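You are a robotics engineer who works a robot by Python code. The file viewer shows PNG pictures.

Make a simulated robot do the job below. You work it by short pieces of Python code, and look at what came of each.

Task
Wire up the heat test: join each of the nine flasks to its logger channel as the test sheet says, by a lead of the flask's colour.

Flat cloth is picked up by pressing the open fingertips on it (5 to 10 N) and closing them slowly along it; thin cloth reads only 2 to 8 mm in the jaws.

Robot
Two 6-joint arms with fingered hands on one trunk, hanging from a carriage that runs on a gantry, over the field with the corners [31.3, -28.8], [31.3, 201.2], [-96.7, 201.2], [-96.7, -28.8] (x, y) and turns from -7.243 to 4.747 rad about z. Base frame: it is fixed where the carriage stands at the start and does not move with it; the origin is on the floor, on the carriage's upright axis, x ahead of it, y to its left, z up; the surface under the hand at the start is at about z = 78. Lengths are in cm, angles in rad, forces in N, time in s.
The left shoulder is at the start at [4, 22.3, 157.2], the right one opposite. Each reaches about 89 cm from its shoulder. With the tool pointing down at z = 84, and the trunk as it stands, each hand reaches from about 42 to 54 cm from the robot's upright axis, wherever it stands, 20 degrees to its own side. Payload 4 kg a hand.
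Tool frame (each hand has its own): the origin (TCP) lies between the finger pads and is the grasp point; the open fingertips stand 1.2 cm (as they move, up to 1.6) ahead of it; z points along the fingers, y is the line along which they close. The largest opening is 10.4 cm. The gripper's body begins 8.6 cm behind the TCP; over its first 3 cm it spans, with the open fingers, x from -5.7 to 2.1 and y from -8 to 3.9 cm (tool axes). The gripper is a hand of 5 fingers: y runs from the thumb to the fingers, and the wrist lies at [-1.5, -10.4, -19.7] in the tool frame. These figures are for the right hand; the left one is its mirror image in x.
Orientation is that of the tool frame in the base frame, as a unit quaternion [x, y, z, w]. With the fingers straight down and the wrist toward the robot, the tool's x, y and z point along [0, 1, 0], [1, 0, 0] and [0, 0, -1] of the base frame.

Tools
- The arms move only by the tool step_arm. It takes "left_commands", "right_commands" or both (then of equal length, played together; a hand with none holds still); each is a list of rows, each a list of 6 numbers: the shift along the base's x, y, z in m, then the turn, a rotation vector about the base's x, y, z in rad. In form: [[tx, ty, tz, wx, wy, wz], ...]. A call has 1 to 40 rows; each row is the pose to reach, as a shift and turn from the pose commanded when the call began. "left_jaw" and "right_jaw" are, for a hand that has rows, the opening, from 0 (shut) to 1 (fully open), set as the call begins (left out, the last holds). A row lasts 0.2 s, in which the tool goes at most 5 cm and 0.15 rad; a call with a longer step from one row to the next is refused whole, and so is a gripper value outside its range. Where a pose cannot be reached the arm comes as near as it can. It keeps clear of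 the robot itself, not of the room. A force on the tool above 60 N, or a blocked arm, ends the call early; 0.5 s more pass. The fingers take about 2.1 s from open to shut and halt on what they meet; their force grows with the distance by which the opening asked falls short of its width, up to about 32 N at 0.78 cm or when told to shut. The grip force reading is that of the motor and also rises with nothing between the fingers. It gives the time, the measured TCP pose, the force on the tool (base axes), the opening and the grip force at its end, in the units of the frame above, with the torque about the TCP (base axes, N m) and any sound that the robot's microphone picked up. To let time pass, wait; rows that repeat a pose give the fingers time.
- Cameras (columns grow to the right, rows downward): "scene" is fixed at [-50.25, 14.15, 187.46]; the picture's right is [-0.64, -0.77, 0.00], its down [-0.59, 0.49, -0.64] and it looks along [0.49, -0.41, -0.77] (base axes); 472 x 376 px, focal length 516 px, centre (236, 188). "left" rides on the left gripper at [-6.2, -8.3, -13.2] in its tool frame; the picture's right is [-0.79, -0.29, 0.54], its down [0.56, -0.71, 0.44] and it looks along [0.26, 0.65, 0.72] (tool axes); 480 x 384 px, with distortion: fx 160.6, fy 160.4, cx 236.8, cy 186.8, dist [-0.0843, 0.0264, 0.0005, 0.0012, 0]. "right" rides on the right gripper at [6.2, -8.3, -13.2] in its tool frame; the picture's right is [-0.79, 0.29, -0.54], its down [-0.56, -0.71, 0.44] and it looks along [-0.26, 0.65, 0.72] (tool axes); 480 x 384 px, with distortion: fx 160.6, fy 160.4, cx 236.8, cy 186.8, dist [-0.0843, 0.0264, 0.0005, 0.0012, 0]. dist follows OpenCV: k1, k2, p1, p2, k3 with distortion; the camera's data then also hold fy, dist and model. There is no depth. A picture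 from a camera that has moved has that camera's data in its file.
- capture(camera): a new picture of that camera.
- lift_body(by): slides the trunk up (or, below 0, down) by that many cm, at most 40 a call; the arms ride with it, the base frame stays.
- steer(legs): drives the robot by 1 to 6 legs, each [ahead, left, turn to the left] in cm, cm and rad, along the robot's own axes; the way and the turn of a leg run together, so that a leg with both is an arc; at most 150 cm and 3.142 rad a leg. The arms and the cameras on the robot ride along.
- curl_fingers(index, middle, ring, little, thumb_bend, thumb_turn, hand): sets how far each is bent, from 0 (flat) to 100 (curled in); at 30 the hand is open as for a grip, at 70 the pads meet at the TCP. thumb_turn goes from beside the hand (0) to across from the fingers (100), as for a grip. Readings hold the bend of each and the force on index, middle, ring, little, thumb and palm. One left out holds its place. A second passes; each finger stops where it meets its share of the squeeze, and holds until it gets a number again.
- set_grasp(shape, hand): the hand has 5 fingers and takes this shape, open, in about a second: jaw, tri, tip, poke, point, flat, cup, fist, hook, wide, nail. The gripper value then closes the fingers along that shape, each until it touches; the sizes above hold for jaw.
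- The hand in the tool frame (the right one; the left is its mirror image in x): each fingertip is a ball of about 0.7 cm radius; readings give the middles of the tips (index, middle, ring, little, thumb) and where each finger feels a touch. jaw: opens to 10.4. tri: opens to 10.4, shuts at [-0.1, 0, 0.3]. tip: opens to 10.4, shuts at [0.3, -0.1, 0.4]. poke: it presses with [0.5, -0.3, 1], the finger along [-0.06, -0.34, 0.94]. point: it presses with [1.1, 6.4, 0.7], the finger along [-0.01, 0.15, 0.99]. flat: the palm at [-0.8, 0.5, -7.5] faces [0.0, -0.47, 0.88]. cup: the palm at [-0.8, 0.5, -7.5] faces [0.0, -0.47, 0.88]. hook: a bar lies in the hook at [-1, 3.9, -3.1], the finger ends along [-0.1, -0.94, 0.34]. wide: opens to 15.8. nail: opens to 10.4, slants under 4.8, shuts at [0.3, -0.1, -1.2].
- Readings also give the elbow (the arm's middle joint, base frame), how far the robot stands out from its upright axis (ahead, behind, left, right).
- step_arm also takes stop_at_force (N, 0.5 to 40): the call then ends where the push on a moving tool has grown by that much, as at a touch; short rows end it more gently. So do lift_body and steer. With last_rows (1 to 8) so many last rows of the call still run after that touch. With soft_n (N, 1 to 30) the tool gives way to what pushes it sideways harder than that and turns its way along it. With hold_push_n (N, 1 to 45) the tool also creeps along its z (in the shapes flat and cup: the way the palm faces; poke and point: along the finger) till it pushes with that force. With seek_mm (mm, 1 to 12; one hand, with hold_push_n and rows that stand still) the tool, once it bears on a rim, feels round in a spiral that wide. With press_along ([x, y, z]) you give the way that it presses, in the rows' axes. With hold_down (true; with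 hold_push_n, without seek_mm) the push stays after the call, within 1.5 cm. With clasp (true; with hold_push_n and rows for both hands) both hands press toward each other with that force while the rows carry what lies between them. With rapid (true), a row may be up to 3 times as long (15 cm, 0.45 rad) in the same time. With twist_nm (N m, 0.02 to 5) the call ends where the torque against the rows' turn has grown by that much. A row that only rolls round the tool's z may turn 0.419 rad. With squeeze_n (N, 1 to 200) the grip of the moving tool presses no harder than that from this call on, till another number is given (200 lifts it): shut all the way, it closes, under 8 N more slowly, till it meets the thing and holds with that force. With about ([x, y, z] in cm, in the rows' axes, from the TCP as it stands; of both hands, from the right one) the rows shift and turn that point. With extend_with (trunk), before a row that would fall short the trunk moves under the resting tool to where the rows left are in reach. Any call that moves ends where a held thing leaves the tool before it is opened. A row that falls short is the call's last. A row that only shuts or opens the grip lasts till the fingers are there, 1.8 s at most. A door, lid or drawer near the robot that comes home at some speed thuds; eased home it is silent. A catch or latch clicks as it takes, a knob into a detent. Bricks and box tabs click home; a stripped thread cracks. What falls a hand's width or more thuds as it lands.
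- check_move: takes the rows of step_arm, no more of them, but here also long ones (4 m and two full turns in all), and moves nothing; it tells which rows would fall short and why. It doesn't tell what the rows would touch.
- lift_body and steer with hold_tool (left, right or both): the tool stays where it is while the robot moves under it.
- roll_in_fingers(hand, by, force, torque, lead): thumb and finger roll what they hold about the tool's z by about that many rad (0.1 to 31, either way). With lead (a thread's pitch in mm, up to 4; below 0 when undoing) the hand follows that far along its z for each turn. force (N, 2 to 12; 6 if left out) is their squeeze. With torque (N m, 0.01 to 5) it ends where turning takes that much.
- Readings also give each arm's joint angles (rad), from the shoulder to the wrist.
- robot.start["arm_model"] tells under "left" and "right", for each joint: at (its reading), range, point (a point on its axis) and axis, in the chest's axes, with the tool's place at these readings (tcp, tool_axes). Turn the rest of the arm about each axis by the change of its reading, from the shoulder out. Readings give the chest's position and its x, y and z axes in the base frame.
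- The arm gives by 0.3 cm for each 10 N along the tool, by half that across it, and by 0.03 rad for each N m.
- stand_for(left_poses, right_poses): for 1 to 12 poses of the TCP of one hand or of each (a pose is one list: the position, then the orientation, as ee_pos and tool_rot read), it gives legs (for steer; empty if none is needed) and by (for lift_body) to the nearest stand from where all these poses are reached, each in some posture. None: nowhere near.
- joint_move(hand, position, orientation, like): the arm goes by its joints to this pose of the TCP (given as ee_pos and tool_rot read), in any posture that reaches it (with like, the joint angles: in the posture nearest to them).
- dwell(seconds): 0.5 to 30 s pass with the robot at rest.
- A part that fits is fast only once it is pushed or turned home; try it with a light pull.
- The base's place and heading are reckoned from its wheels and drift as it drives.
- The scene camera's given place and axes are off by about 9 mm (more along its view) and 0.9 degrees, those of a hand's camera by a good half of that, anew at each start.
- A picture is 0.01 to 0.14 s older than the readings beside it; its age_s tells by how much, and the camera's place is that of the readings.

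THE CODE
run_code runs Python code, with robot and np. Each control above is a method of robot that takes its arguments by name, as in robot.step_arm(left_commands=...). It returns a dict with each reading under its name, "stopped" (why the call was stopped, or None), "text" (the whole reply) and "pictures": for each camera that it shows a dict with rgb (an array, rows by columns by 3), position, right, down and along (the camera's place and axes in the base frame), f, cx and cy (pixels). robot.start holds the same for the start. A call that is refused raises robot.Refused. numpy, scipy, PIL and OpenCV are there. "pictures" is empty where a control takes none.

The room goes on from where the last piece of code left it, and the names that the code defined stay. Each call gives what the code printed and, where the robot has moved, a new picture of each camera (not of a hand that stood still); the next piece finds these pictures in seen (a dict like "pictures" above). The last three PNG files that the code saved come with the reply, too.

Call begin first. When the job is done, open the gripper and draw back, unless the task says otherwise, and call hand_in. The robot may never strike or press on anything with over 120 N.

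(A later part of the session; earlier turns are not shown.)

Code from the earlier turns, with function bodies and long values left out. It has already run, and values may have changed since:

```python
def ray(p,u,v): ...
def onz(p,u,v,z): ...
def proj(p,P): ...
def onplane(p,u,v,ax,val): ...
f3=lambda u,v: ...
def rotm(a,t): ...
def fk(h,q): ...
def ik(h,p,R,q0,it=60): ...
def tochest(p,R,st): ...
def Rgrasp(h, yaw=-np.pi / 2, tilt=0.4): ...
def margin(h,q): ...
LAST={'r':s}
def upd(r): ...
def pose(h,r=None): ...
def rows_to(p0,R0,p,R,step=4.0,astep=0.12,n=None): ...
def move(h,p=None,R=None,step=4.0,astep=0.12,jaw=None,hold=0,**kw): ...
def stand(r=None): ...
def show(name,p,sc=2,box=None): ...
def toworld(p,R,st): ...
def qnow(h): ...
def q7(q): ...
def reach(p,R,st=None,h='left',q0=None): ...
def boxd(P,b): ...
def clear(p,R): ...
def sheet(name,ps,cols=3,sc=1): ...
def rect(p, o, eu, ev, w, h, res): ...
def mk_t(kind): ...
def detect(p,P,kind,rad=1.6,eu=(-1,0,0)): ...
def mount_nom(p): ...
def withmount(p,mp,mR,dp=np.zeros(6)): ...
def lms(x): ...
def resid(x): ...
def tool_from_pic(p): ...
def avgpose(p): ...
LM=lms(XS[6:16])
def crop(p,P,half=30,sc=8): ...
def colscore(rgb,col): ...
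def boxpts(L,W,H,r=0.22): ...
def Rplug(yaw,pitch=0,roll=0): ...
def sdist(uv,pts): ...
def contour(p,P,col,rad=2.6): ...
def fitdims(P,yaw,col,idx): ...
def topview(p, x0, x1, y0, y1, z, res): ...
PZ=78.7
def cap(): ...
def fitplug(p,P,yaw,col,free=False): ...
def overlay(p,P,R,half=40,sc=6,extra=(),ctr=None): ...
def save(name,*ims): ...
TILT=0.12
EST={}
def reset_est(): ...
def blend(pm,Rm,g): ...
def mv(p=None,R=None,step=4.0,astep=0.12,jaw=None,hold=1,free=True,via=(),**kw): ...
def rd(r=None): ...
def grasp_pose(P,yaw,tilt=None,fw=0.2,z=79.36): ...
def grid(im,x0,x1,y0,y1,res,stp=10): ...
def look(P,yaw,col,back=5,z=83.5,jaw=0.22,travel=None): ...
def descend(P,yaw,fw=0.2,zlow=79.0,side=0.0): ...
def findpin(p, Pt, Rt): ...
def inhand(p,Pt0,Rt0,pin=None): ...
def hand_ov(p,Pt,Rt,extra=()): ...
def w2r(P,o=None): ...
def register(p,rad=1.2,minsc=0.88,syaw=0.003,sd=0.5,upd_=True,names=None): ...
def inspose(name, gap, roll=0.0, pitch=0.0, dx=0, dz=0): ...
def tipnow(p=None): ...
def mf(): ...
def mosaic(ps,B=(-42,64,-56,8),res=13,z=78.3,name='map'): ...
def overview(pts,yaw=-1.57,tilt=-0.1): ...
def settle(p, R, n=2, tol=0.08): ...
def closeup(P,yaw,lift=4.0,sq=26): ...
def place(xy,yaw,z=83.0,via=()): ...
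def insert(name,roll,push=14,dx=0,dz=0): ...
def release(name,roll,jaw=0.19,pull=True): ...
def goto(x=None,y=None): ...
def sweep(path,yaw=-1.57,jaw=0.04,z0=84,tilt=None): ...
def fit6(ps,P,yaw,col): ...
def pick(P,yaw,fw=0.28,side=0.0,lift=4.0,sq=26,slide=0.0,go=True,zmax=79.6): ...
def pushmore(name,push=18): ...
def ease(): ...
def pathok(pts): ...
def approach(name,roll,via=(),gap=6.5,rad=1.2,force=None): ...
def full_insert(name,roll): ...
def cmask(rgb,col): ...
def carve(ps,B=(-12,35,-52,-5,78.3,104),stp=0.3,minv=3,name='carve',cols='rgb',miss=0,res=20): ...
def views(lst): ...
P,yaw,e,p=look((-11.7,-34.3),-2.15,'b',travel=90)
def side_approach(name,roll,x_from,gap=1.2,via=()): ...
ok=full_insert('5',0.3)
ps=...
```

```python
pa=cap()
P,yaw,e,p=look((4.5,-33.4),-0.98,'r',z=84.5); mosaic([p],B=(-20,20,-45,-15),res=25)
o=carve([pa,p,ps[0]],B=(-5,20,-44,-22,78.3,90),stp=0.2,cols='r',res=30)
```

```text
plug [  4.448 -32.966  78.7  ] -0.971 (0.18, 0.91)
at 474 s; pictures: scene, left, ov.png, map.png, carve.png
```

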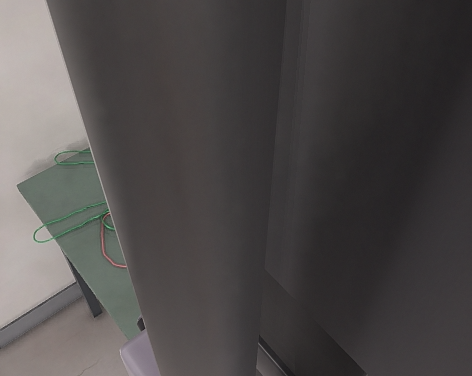

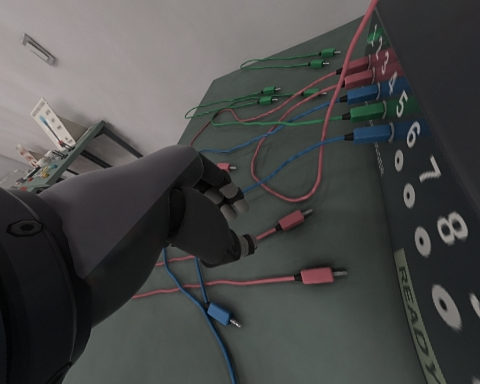

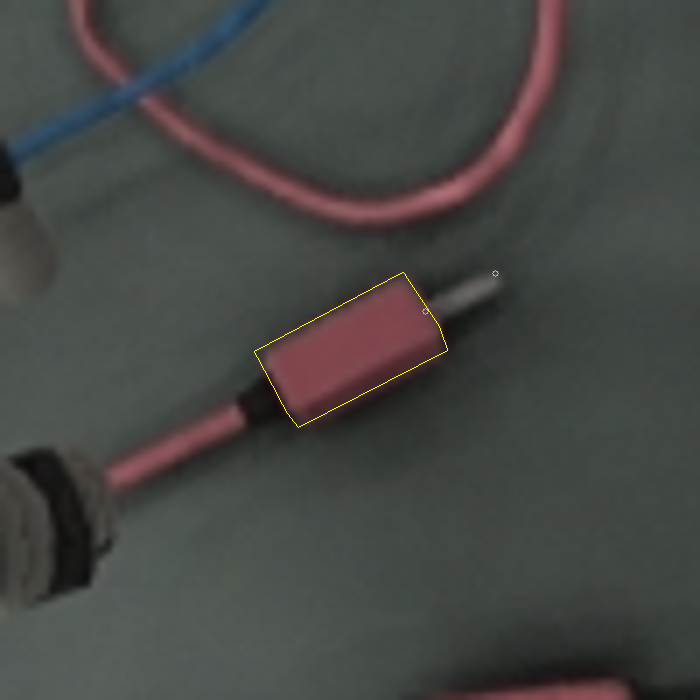

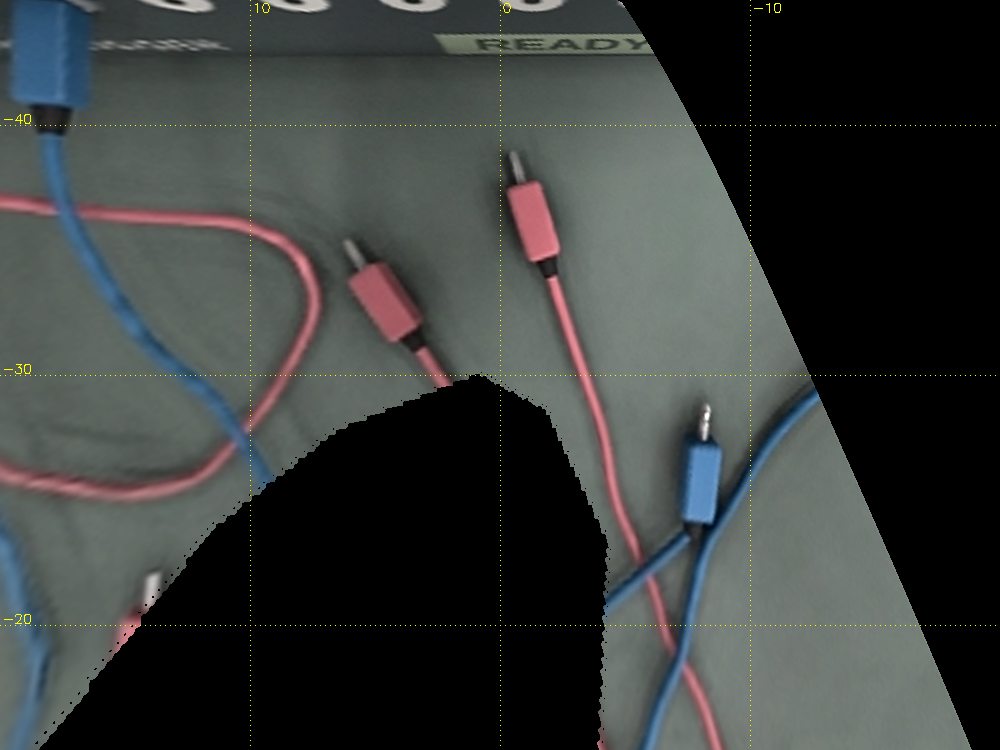

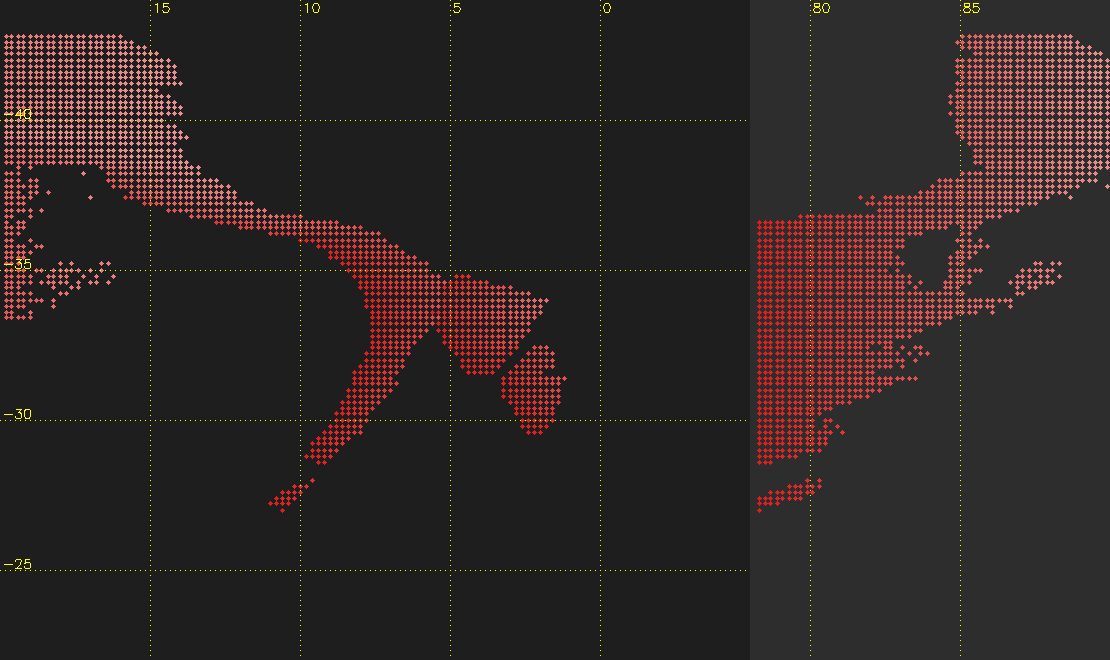

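```python
sweep([(5.4,-28.6),(3.2,-30.3)],yaw=-2.0,tilt=-0.02,z0=85)
mv((1,-28,85),Rgrasp('left',-1.2,TILT),jaw=0.22,hold=3); p=cap(); mosaic([p],B=(-20,20,-45,-15),res=25)
```

```text
STOPPED: stopped in row 8 (left hand): the force on the tool changed by as much as was asked; the commanded pose now lies on the row's line, as far along as the tool got
down 79.26913332035014 [None, None, None, None, [-0.44, -1.44, 1.21]]
t 482.8 pos [3.3, -30.27, 79.35] F [-0.4, -0.2, 0.6] T [0.02, 0.01, 0.0] w 0.51 ff [0.0, 0.1, 0.0, 0.1, 0.0, 0.2] []
at 486 s; pictures: scene, left, map.png
```

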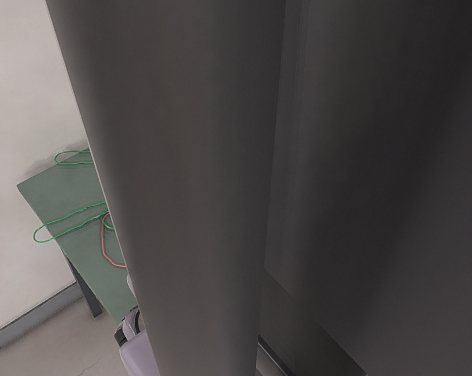

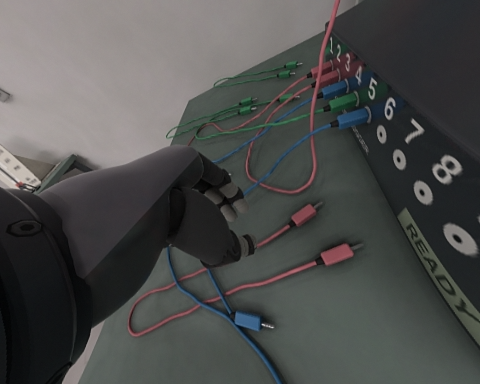

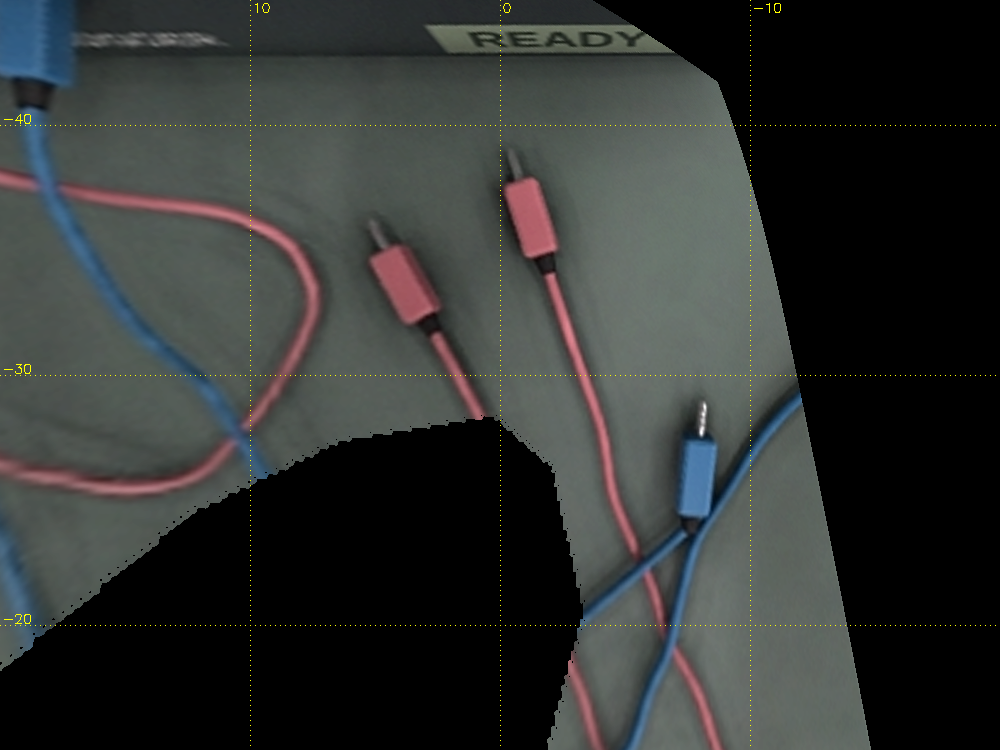

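```python
P,yaw,e=fitplug(p,np.array([3.6,-33.6,PZ]),-1.07,'r'); print(P,yaw,e); save('ov',overlay(p,P,Rplug(yaw),40,7))
ok=pick(P,yaw,fw=0.22,side=-0.1); print(ok)
if ok: p=side_approach('6',0.3,1.5,gap=1.5)
```

```text
[  3.641 -33.606  78.7  ] -1.0554264637916395 (0.13, 0.89)
STOPPED: stopped in row 10 (left hand): the force on the tool changed by as much as was asked; the commanded pose now lies on the row's line, as far along as the tool got
down at [  3.694 -33.464  79.286] err [-0.113  0.156  0.088] [None, [1.35, 1.55, 1.25], None, None, None]
  adj [3.69, -33.4, 79.3] [-0.38 -0.59  2.49] [None, [1.4, 1.63, 1.16], None, None, None]
t 494.4 pos [3.61, -33.39, 83.17] F [-0.3, -0.1, -0.4] T [0.02, -0.02, 0.0] w 0.68 ff [12.6, 11.7, 0.0, 0.0, 24.2, 0.0] []
[[-0.55, 1.06, 0.44], [0.96, 1.1, 0.31], [2.74, -0.54, -6.51], [4.28, -0.75, -7.03], [0.07, -1.13, 0.18]] [[-0.61, 0.7, 0.45], [1.02, 0.64, 0.28], None, None, [0.01, -0.7, 0.31]]
inhand d [ 0.032  0.06   0.022 -0.003  0.008] res [-0.1  0.2 -0.   0.2  0.6 -0.   0.2  0.2  0.2] pin ref 34 tip [-3.065 -0.02   0.923]
True
margin 0.5
reg ['6', '7', '8', '9', '10'] d [ 0.068 -0.02   0.017] yaw -0.0006 rms 0.03
t 500.7 pos [8.66, -38.12, 84.83] F [-0.1, -1.0, 0.5] T [-0.01, -0.04, -0.01] w 0.68 ff [14.0, 10.6, 0.1, 0.1, 24.6, 0.0] []
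[[-0.62, 0.66, 0.4], [0.97, 0.57, 0.3], None, None, [-0.04, -0.69, 0.39]]
at 501 s; pictures: scene, left, ov.png, held.png, ovw.png
```

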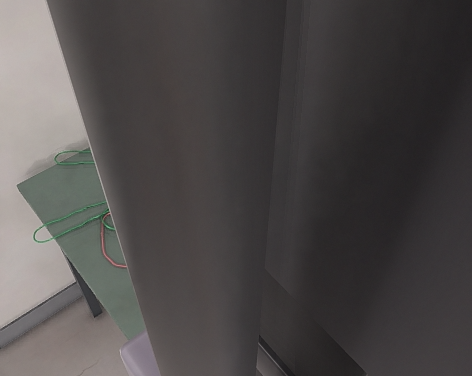

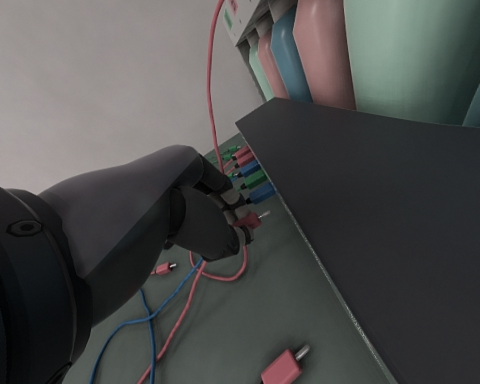

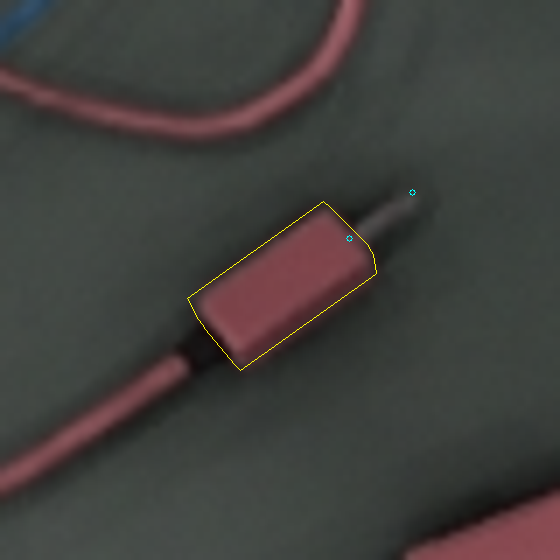

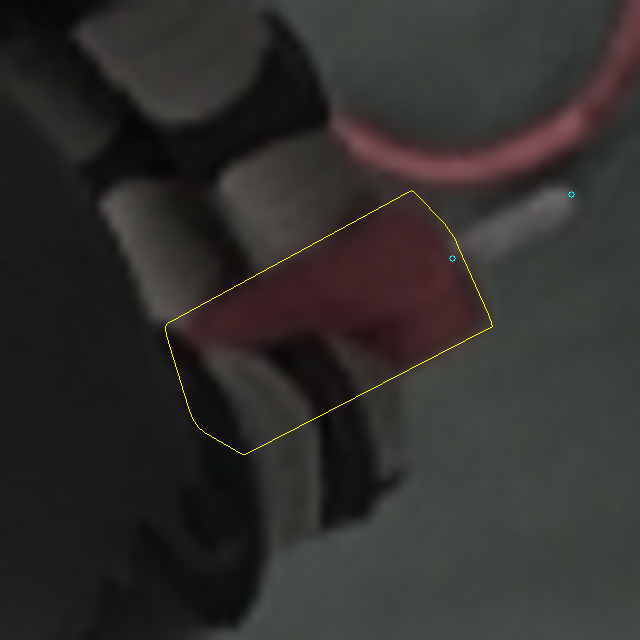

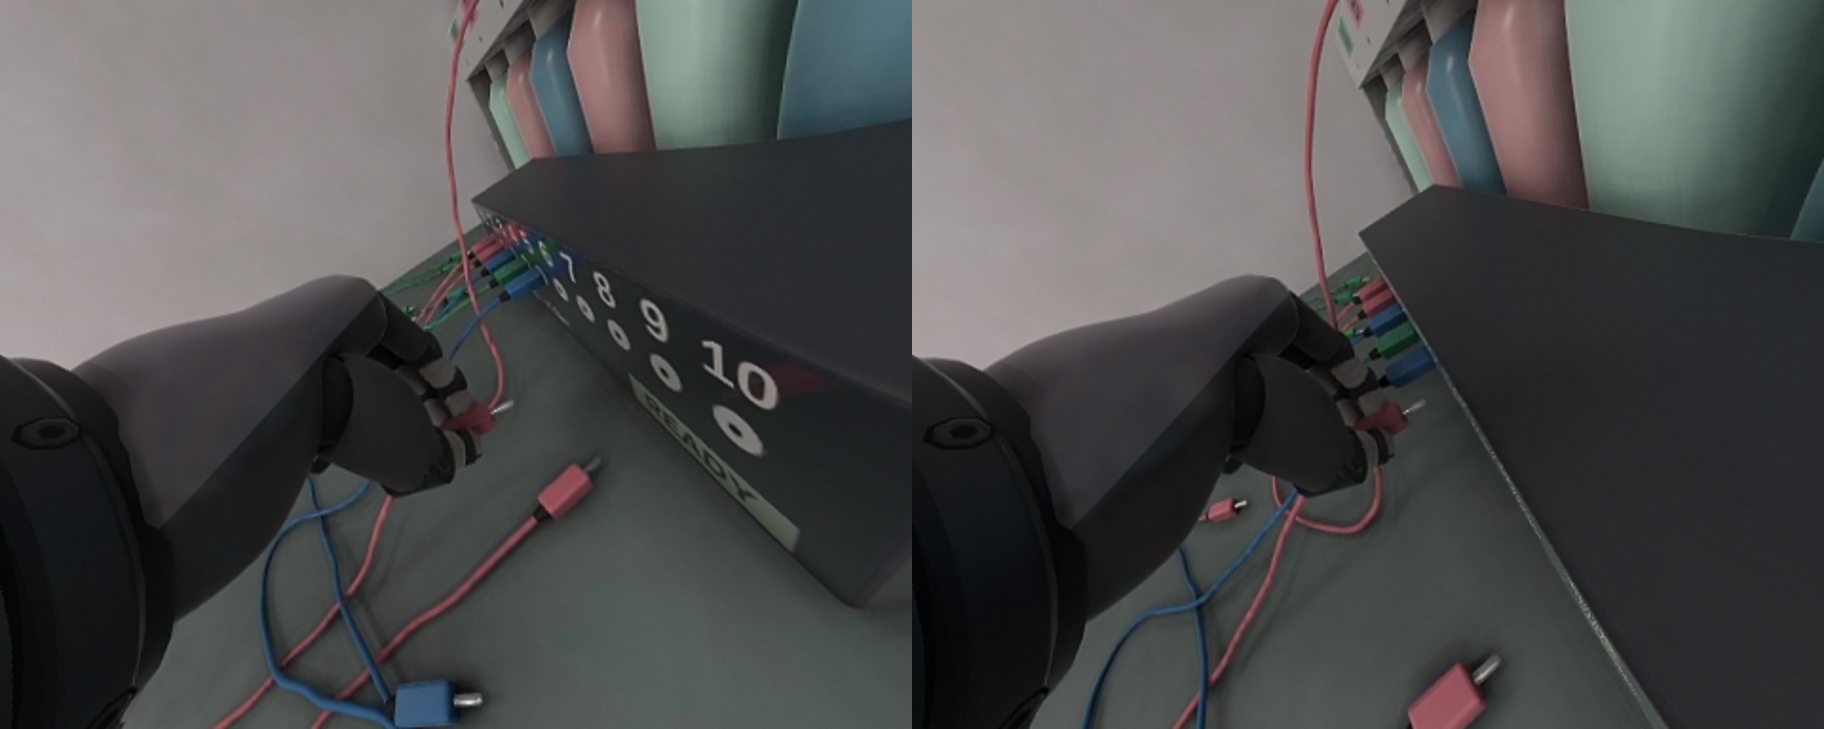

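```python
ok=full_insert('6',0.3)
if ok and release('6',0.3):
    mv((2,-27,93),Rgrasp('left',-1.57,0.1))
    goto(x=-58,y=9)
    ps=views((((-16,-30,90),-1.57,0.1),((-16,-12,88),-1.57,0.1),((-4,-6,87),-1.57,0.1),((0,-20,90),-1.57,0.1)))
    mosaic(ps,B=(-35,22,-52,6),res=19)
```

```text
tip-socket [ 0.08   0.563 -0.099]
STOPPED: stopped in row 12 (left hand): the force on the tool changed by as much as was asked; the commanded pose now lies on the row's line, as far along as the tool got
touch at [-0.029 -0.583  0.222] [[-0.66, 0.67, 0.43], [1.05, 0.59, 0.32], None, None, [0.13, -0.69, 0.34]]
STOPPED: stopped in row 4 (left hand): it sank and bears again, or is held from two sides; the commanded pose is now the measured one
end at [-0.065 -1.401  0.04 ] heard None snap ['heard: snap'] [0.3  6.28 0.02]
t 510.5 pos [8.42, -41.05, 84.87] F [-0.2, 4.8, -0.8] T [0.01, -0.01, -0.06] w 0.62 ff [13.3, 11.8, 0.0, 0.1, 25.0, 0.0] [('heard', 'snap')]
seated True
pull -2.5 moved [0.05 0.13 0.17] None
press 5.8 None
t 516.0 pos [8.42, -41.36, 84.95] F [-0.6, -0.1, 0.4] T [-0.01, 0.0, -0.02] w 2.08 ff [0.1, 0.0, 0.1, 0.0, 0.1, 0.0] []
reg ['7', '8'] d [-0.036 -0.098 -0.041] yaw -0.0005 rms 0.02
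stand (-58.13, 9.18, -1.586, 142.18)
at 531 s; pictures: scene, right, left, seat.png, map.png
```

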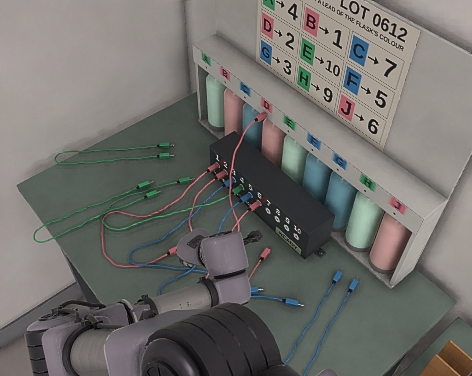

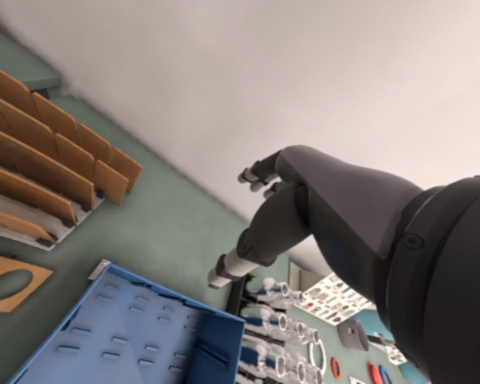

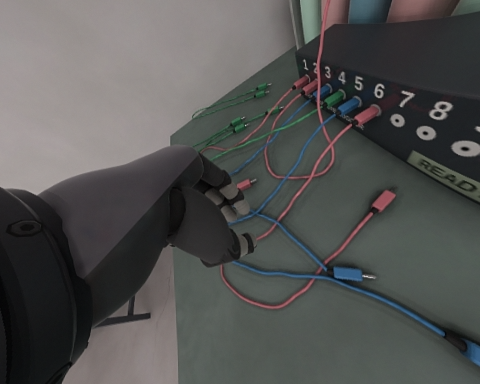

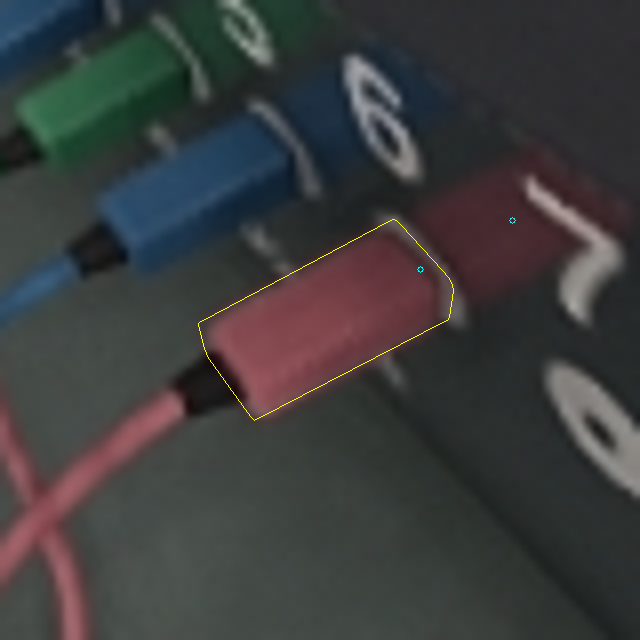

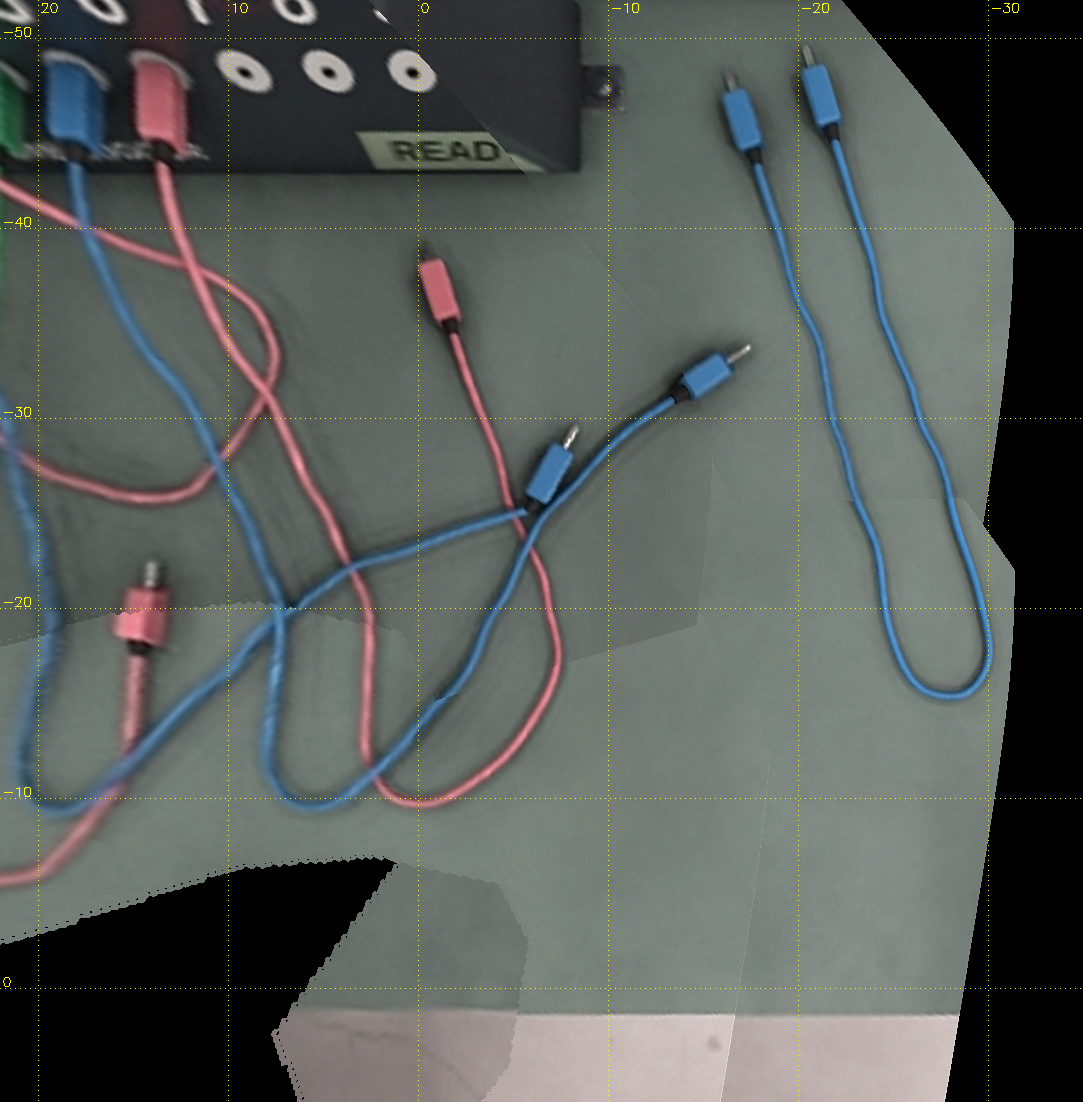

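```python
BOX=[((-9,-52,78),(29.8,-42.7,88.9)),((-28,-62,78),(49,-52.7,106.2)),((-28,-70,78),(49,-59.5,140)),((63,-100,0),(100,100,300))]
SPH=[((-6.0,-7.8,-13.6),2.3),((1.5,-10.4,-19.7),5.5),((1.5,-3,-11),4.0),((4,0,-6),2.0)]
print('clear B3a',clear(*grasp_pose((-16.9,-45.7,PZ),-1.3)),'B2b',clear(*grasp_pose((-15,-32.5,PZ),-2.65)))
P,yaw,e,p=look((-15,-32.5),-2.65,'b',travel=90)
ok=pick(P,yaw); print(ok)
if LAST['r']['left_finger forces'][4]>10:
    print(pathok([((-17,-22,84),None),((-19,-8,83),Rgrasp('left',-2.95,TILT))]))
    place((-19,-8),-2.95,z=83,via=[((-17,-22,84),None)])
    mv(EST['p']+[4,0,3]); p=cap()
```

```text
clear B3a -1.3 B2b 10.6
  off by [ 0.09 -0.41  0.26] 0.004
plug [-15.171 -32.248  78.7  ] -2.535 (0.16, 0.86)
STOPPED: stopped in row 10 (left hand): the force on the tool changed by as much as was asked; the commanded pose now lies on the row's line, as far along as the tool got
down at [-14.903 -32.079  79.365] err [ 0.036 -0.045 -0.009] [None, [1.45, 1.58, 1.1], None, None, None]
  adj [-14.91, -32.1, 79.36] [ 0.38 -0.31  1.65] [None, [1.41, 1.51, 1.06], None, None, None]
t 542.6 pos [-14.95, -32.15, 83.29] F [-0.3, 0.1, 0.2] T [0.0, 0.0, -0.03] w 0.97 ff [12.2, 10.8, 0.1, 0.0, 23.0, 0.0] []
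[[-0.64, 1.14, 0.3], [1.08, 1.22, 0.22], [2.67, -0.46, -6.62], [4.38, -0.84, -7.11], [0.1, -1.01, 0.16]] [[-0.61, 0.75, 0.34], [0.94, 0.75, 0.21], None, None, [-0.04, -0.55, 0.21]]
inhand d [-0.029  0.029 -0.015 -0.03  -0.002] res [ 0.1  0.3 -0.3 -0.2  0.4 -0.7 -0.2 -0.2 -0. ] pin ref 35 tip [-3.086 -0.02   0.939]
False
0.2
t 548.6 pos [-19.05, -8.0, 79.23] F [0.3, 0.1, 2.5] T [0.01, -0.02, 0.02] w 0.95 ff [12.4, 11.6, 0.1, 0.0, 23.4, 0.1] []
  off by [-0.97  0.   -0.89] 0.001
at 553 s; pictures: scene, left, ov.png, held.png
```

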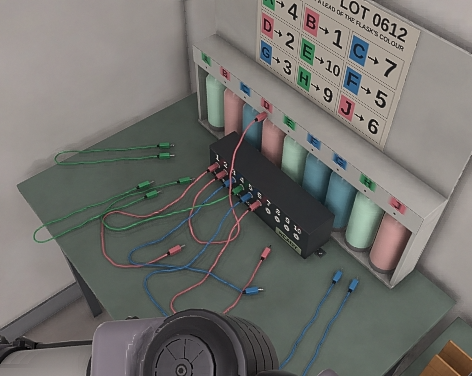

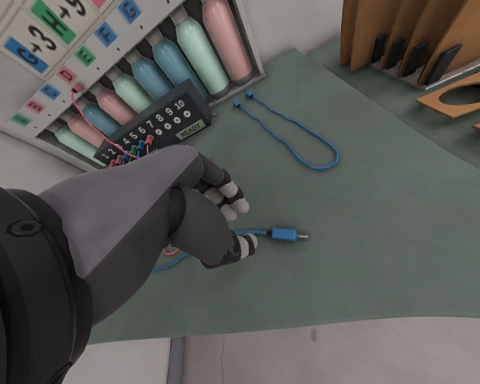

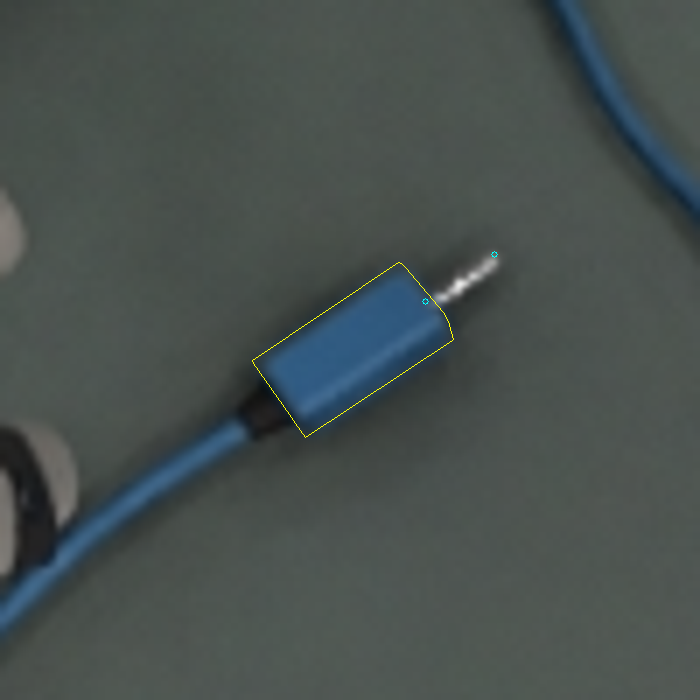

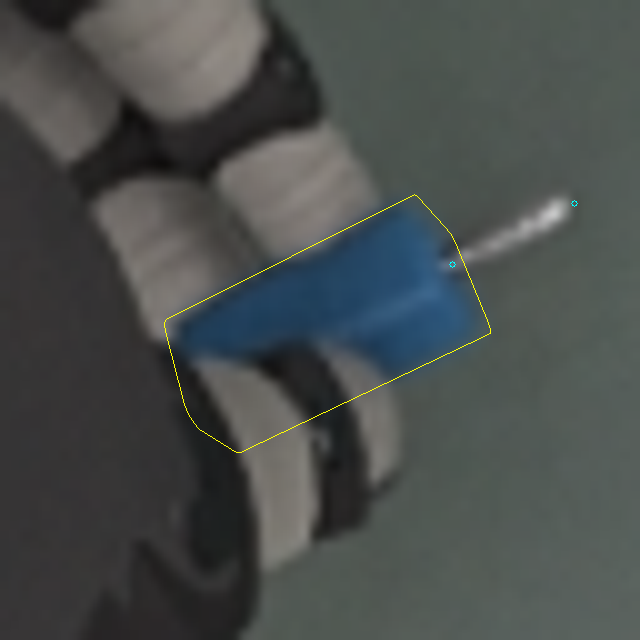

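```python
print(qnow('left'))
mv((-16,-14,84),step=1.5); mv((-10,-22,85),Rgrasp('left',-2.3,TILT)); print(qnow('left'))
P,yaw,e,p=look((-6.8,-27),-2.1,'b')
def pick_rolled(P,yaw,tilt=-0.1,roll=0.15,zmax=79.6,sq=20,side=0.0):
    f=np.array([np.cos(yaw),np.sin(yaw),0]); R=rotm(f,roll)@Rgrasp('left',yaw,tilt)
    g=np.array(P)-0.2*f+R[:,1]*side; g[2]=79.36
    mv(g+[0,0,1.6],R,hold=2,via=[(g+[0,0,3.5],R)]); g2=g.copy(); g2[2]=78.9
    r=mv(g2,R,step=0.2,stop_at_force=3.0,hold=0); q=cap(); print('down at',q['tp'],r.get('left_touch'),(q['tp']+q['tips']@q['tR'].T)[[0,1,4],2])
    if q['tp'][2]>zmax: print('NOT CLOSED'); return False
    closeup(P,yaw,4,sq); return min(np.array(LAST['r']['left_finger forces'])[[0,4]])>4
if e[1]>0.7: ok=pick_rolled(P,yaw); print(ok)
```

```text
[-1.038  0.719  1.763 -0.696 -0.155  1.637]
[-0.545  0.529  1.749 -0.159 -0.799  1.36 ]
plug [ -7.021 -27.007  78.7  ] -2.087 (0.08, 0.89)
STOPPED: stopped in row 10 (left hand): the force on the tool changed by as much as was asked; the commanded pose now lies on the row's line, as far along as the tool got
down at [ -6.969 -26.798  79.503] [None, None, None, None, [-0.42, -2.33, 1.2]] [79.314 79.515 78.938]
t 564.9 pos [-6.99, -26.69, 83.58] F [-1.1, 0.5, -1.0] T [-0.03, 0.03, -0.03] w 0.59 ff [10.1, 10.3, 0.0, 0.0, 20.0, 0.1] []
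[[-0.61, 0.98, 0.33], [1.06, 0.9, 0.36], [2.68, -0.39, -6.64], [4.29, -0.65, -7.13], [-0.01, -1.21, 0.33]] [[-0.65, 0.69, 0.33], [0.95, 0.52, 0.39], None, None, [0.0, -0.79, 0.26]]
inhand d [ 0.039 -0.055  0.029  0.048  0.011] res [-0.2  0.3 -0.   0.3 -0.1  0.9  0.3  0.3  0.3] pin ref 35 tip [-3.21   0.013  0.428]
True
at 565 s; pictures: scene, left, ov.png, held.png
```

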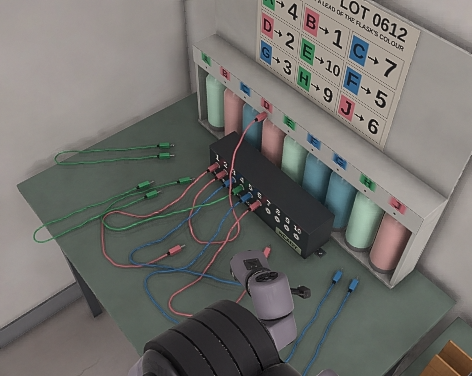

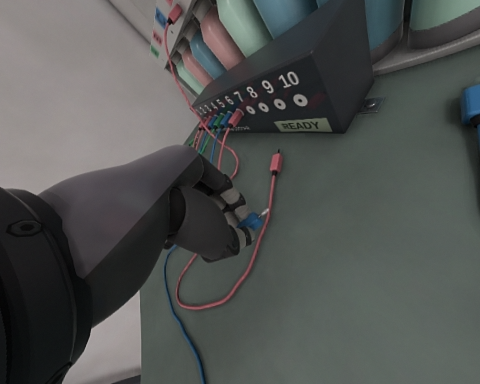

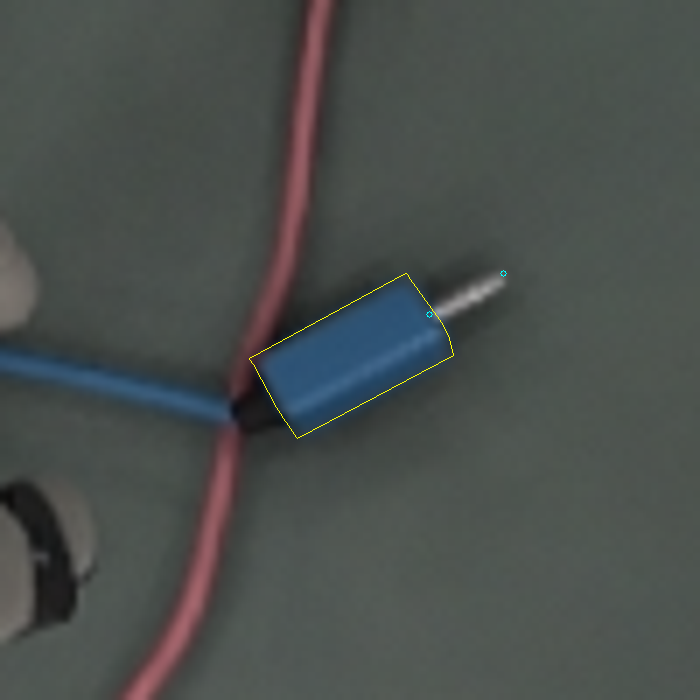

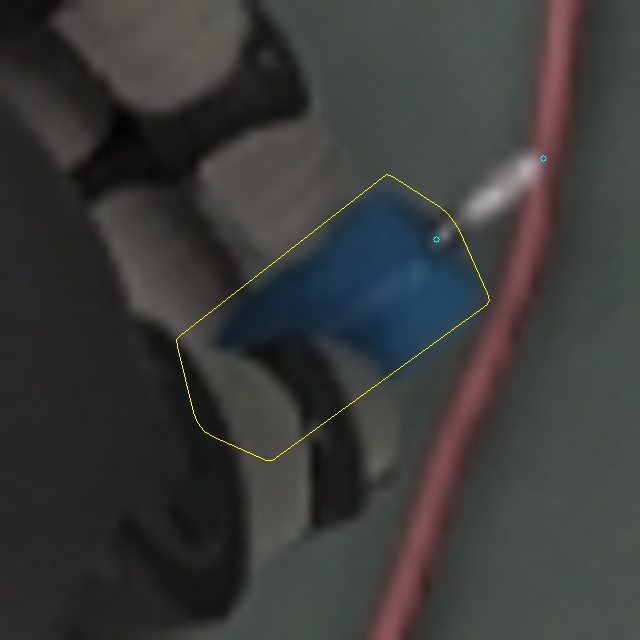

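```python
def place(xy,yaw,z=83.0,via=(),tilt=None):
    R=Rgrasp('left',yaw,TILT if tilt is None else tilt); m=pathok(list(via)+[((xy[0],xy[1],z),R),((xy[0],xy[1],79.3),R)]); print('margin',m); assert m>0.08
    mv((xy[0],xy[1],z),R,step=2,via=via); mv((xy[0],xy[1],80.3),R,step=1)
    mv((xy[0],xy[1],79.1),R,step=0.2,stop_at_force=2.5,hold=0); rd()
    mv(jaw=0.22,hold=3,free=False); mv(EST['p']+[0,0,4],step=1)
place((-12,-17),-2.7,tilt=-0.1)
mv((-12,-24,88),Rgrasp('left',-1.8,TILT))
goto(x=-72,y=12)
mv((-27,-14,86),Rgrasp('left',-1.4,0.1),hold=2); p=cap(); mosaic([p],B=(-42,-5,-50,-5),res=20)
```

```text
margin 0.5
STOPPED: stopped in row 7 (left hand): the force on the tool changed by as much as was asked; the commanded pose now lies on the row's line, as far along as the tool got
t 569.6 pos [-12.0, -17.14, 79.6] F [0.3, 0.1, 0.8] T [0.01, -0.03, 0.02] w 0.63 ff [10.0, 10.3, 0.1, 0.1, 20.4, 0.0] []
stand (-71.94, 11.95, -1.583, 142.06)
at 578 s; pictures: scene, right, left, map.png
```

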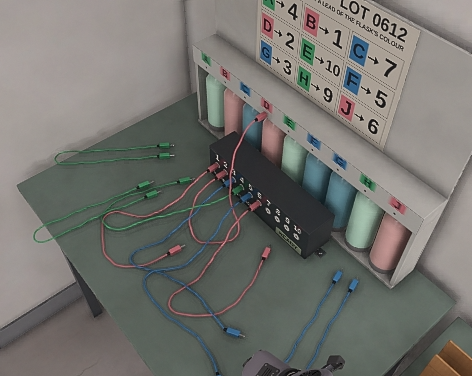

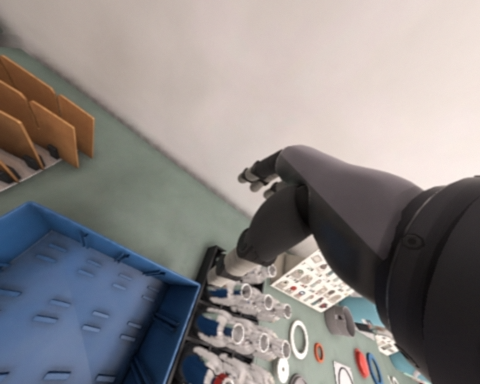

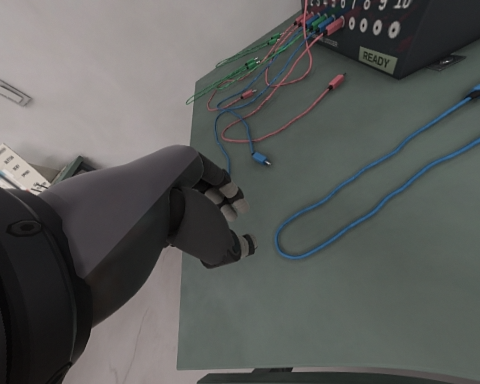

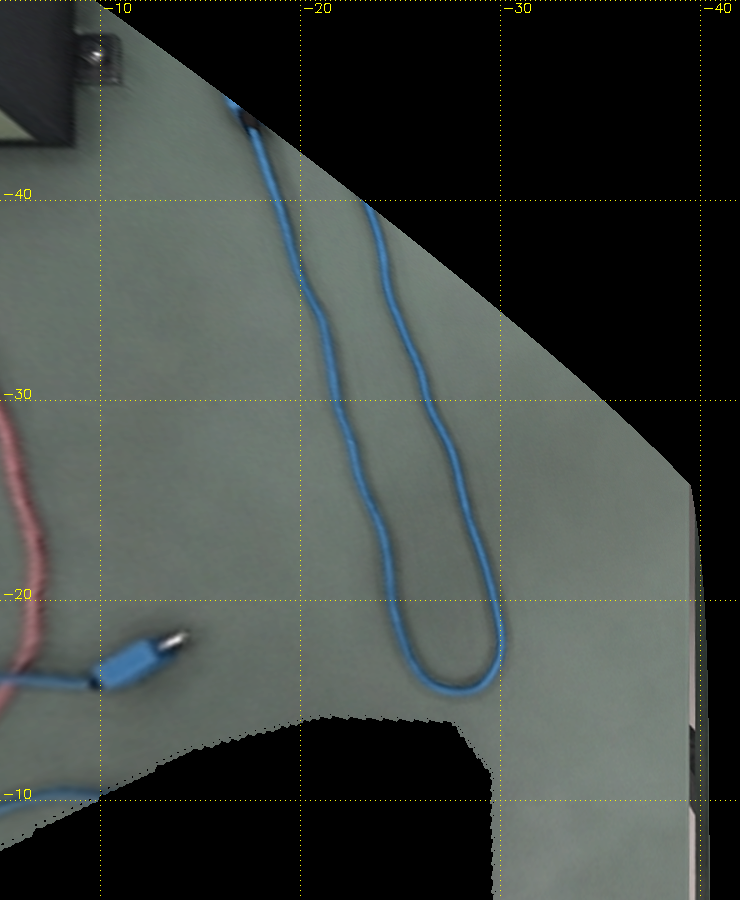

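```python
print(pathok([((-27.5,-19.5,84),Rgrasp('left',-1.35,TILT)),((-27.5,-19.5,79.4),None),((-31.5,-6,79.4),None),((-31.5,-6,84),None)]))
sweep([(-27.5,-19.5),(-28.3,-16.5),(-31.5,-6.0)],yaw=-1.35)
mv((-24,-26,86),Rgrasp('left',-1.4,0.1),hold=2,jaw=0.22); p=cap(); mosaic([p],B=(-42,0,-50,-15),res=20)
```

```text
0.48
STOPPED: stopped in row 8 (left hand): the force on the tool changed by as much as was asked; the commanded pose now lies on the row's line, as far along as the tool got
down 79.27768734046572 [None, [1.38, 0.49, 1.18], None, None, None]
t 590.0 pos [-31.55, -6.05, 79.43] F [0.2, 0.1, 0.3] T [0.01, -0.01, -0.04] w 0.42 ff [0.0, 0.0, 0.1, 0.0, 0.0, 0.0] []
at 593 s; pictures: scene, left, map.png
```

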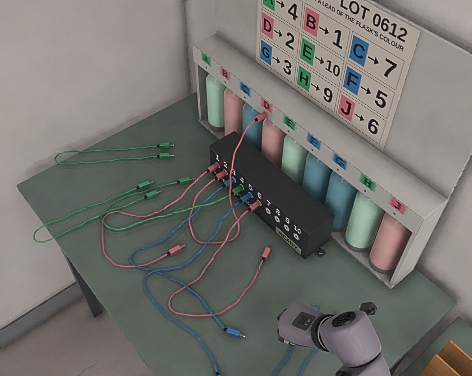

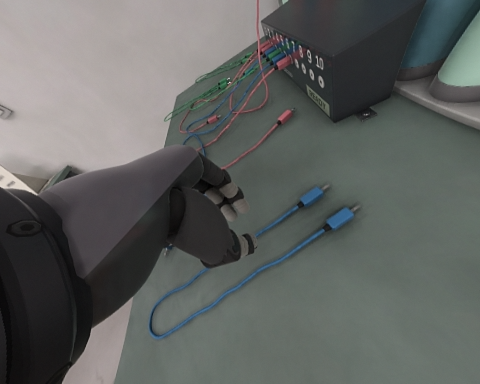

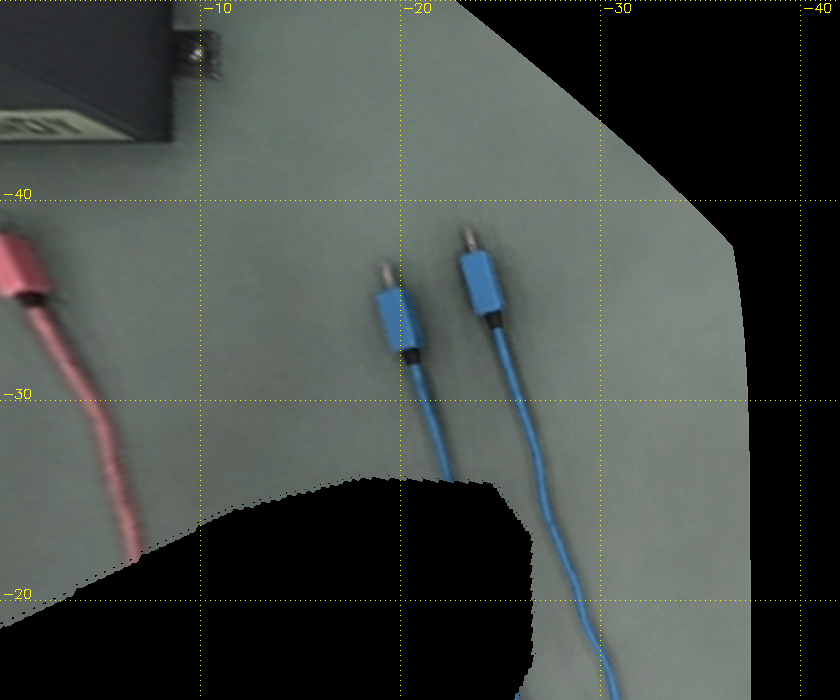

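```python
mv((-24,-28,92),Rgrasp('left',-1.4,TILT))
goto(x=-57,y=3)
P,yaw,e,p=look((-20,-34),-1.3,'b',travel=90)
print('clear',clear(*grasp_pose(P,yaw)))
ok=pick(P,yaw,fw=0.22); print(ok)
if ok: p=approach('7',0.3,via=[((-18,-32,94),None),((-4,-31,94),Rgrasp('left',-1.57,TILT)),((2,-32,88),None)],rad=1.3)
```

```text
stand (-56.84, 2.87, -1.581, 142.15)
plug [-20.216 -33.843  78.7  ] -1.302 (0.21, 0.88)
clear 10.5
STOPPED: stopped in row 10 (left hand): the force on the tool changed by as much as was asked; the commanded pose now lies on the row's line, as far along as the tool got
down at [-20.221 -33.621  79.416] err [-0.011 -0.006 -0.055] [None, [1.4, 1.64, 1.22], None, None, None]
  adj [-20.31, -33.67, 79.33] [0.83 0.13 4.04] [None, [1.42, 1.67, 1.27], None, None, None]
t 606.0 pos [-20.53, -33.66, 83.2] F [-0.8, 0.2, 0.9] T [0.04, 0.02, 0.04] w 0.81 ff [13.4, 11.2, 0.0, 0.1, 24.7, 0.0] []
[[-0.71, 1.18, 0.46], [0.98, 1.22, 0.29], [2.67, -0.51, -6.59], [4.36, -0.78, -7.04], [-0.01, -1.04, 0.24]] [[-0.73, 0.79, 0.34], [0.99, 0.77, 0.27], None, None, [-0.01, -0.48, 0.31]]
inhand d [-0.008  0.057  0.029 -0.01   0.005] res [ 0.  -0.3  0.4  0.3  0.4 -0.2 -0.1  0.3  0.1] pin ref 35 tip [-3.089  0.071  0.833]
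True
path margin 0.23
reg ['7', '8', '9', 'B'] d [ 0.014 -0.039 -0.054] yaw 0.0005 rms 0.05
t 610.3 pos [4.88, -33.13, 84.55] F [-0.6, 0.2, 0.5] T [0.01, 0.0, 0.01] w 0.8 ff [13.7, 10.4, 0.0, 0.0, 24.4, 0.0] []
at 610 s; pictures: scene, right, left, ov.png, held.png, app.png
```

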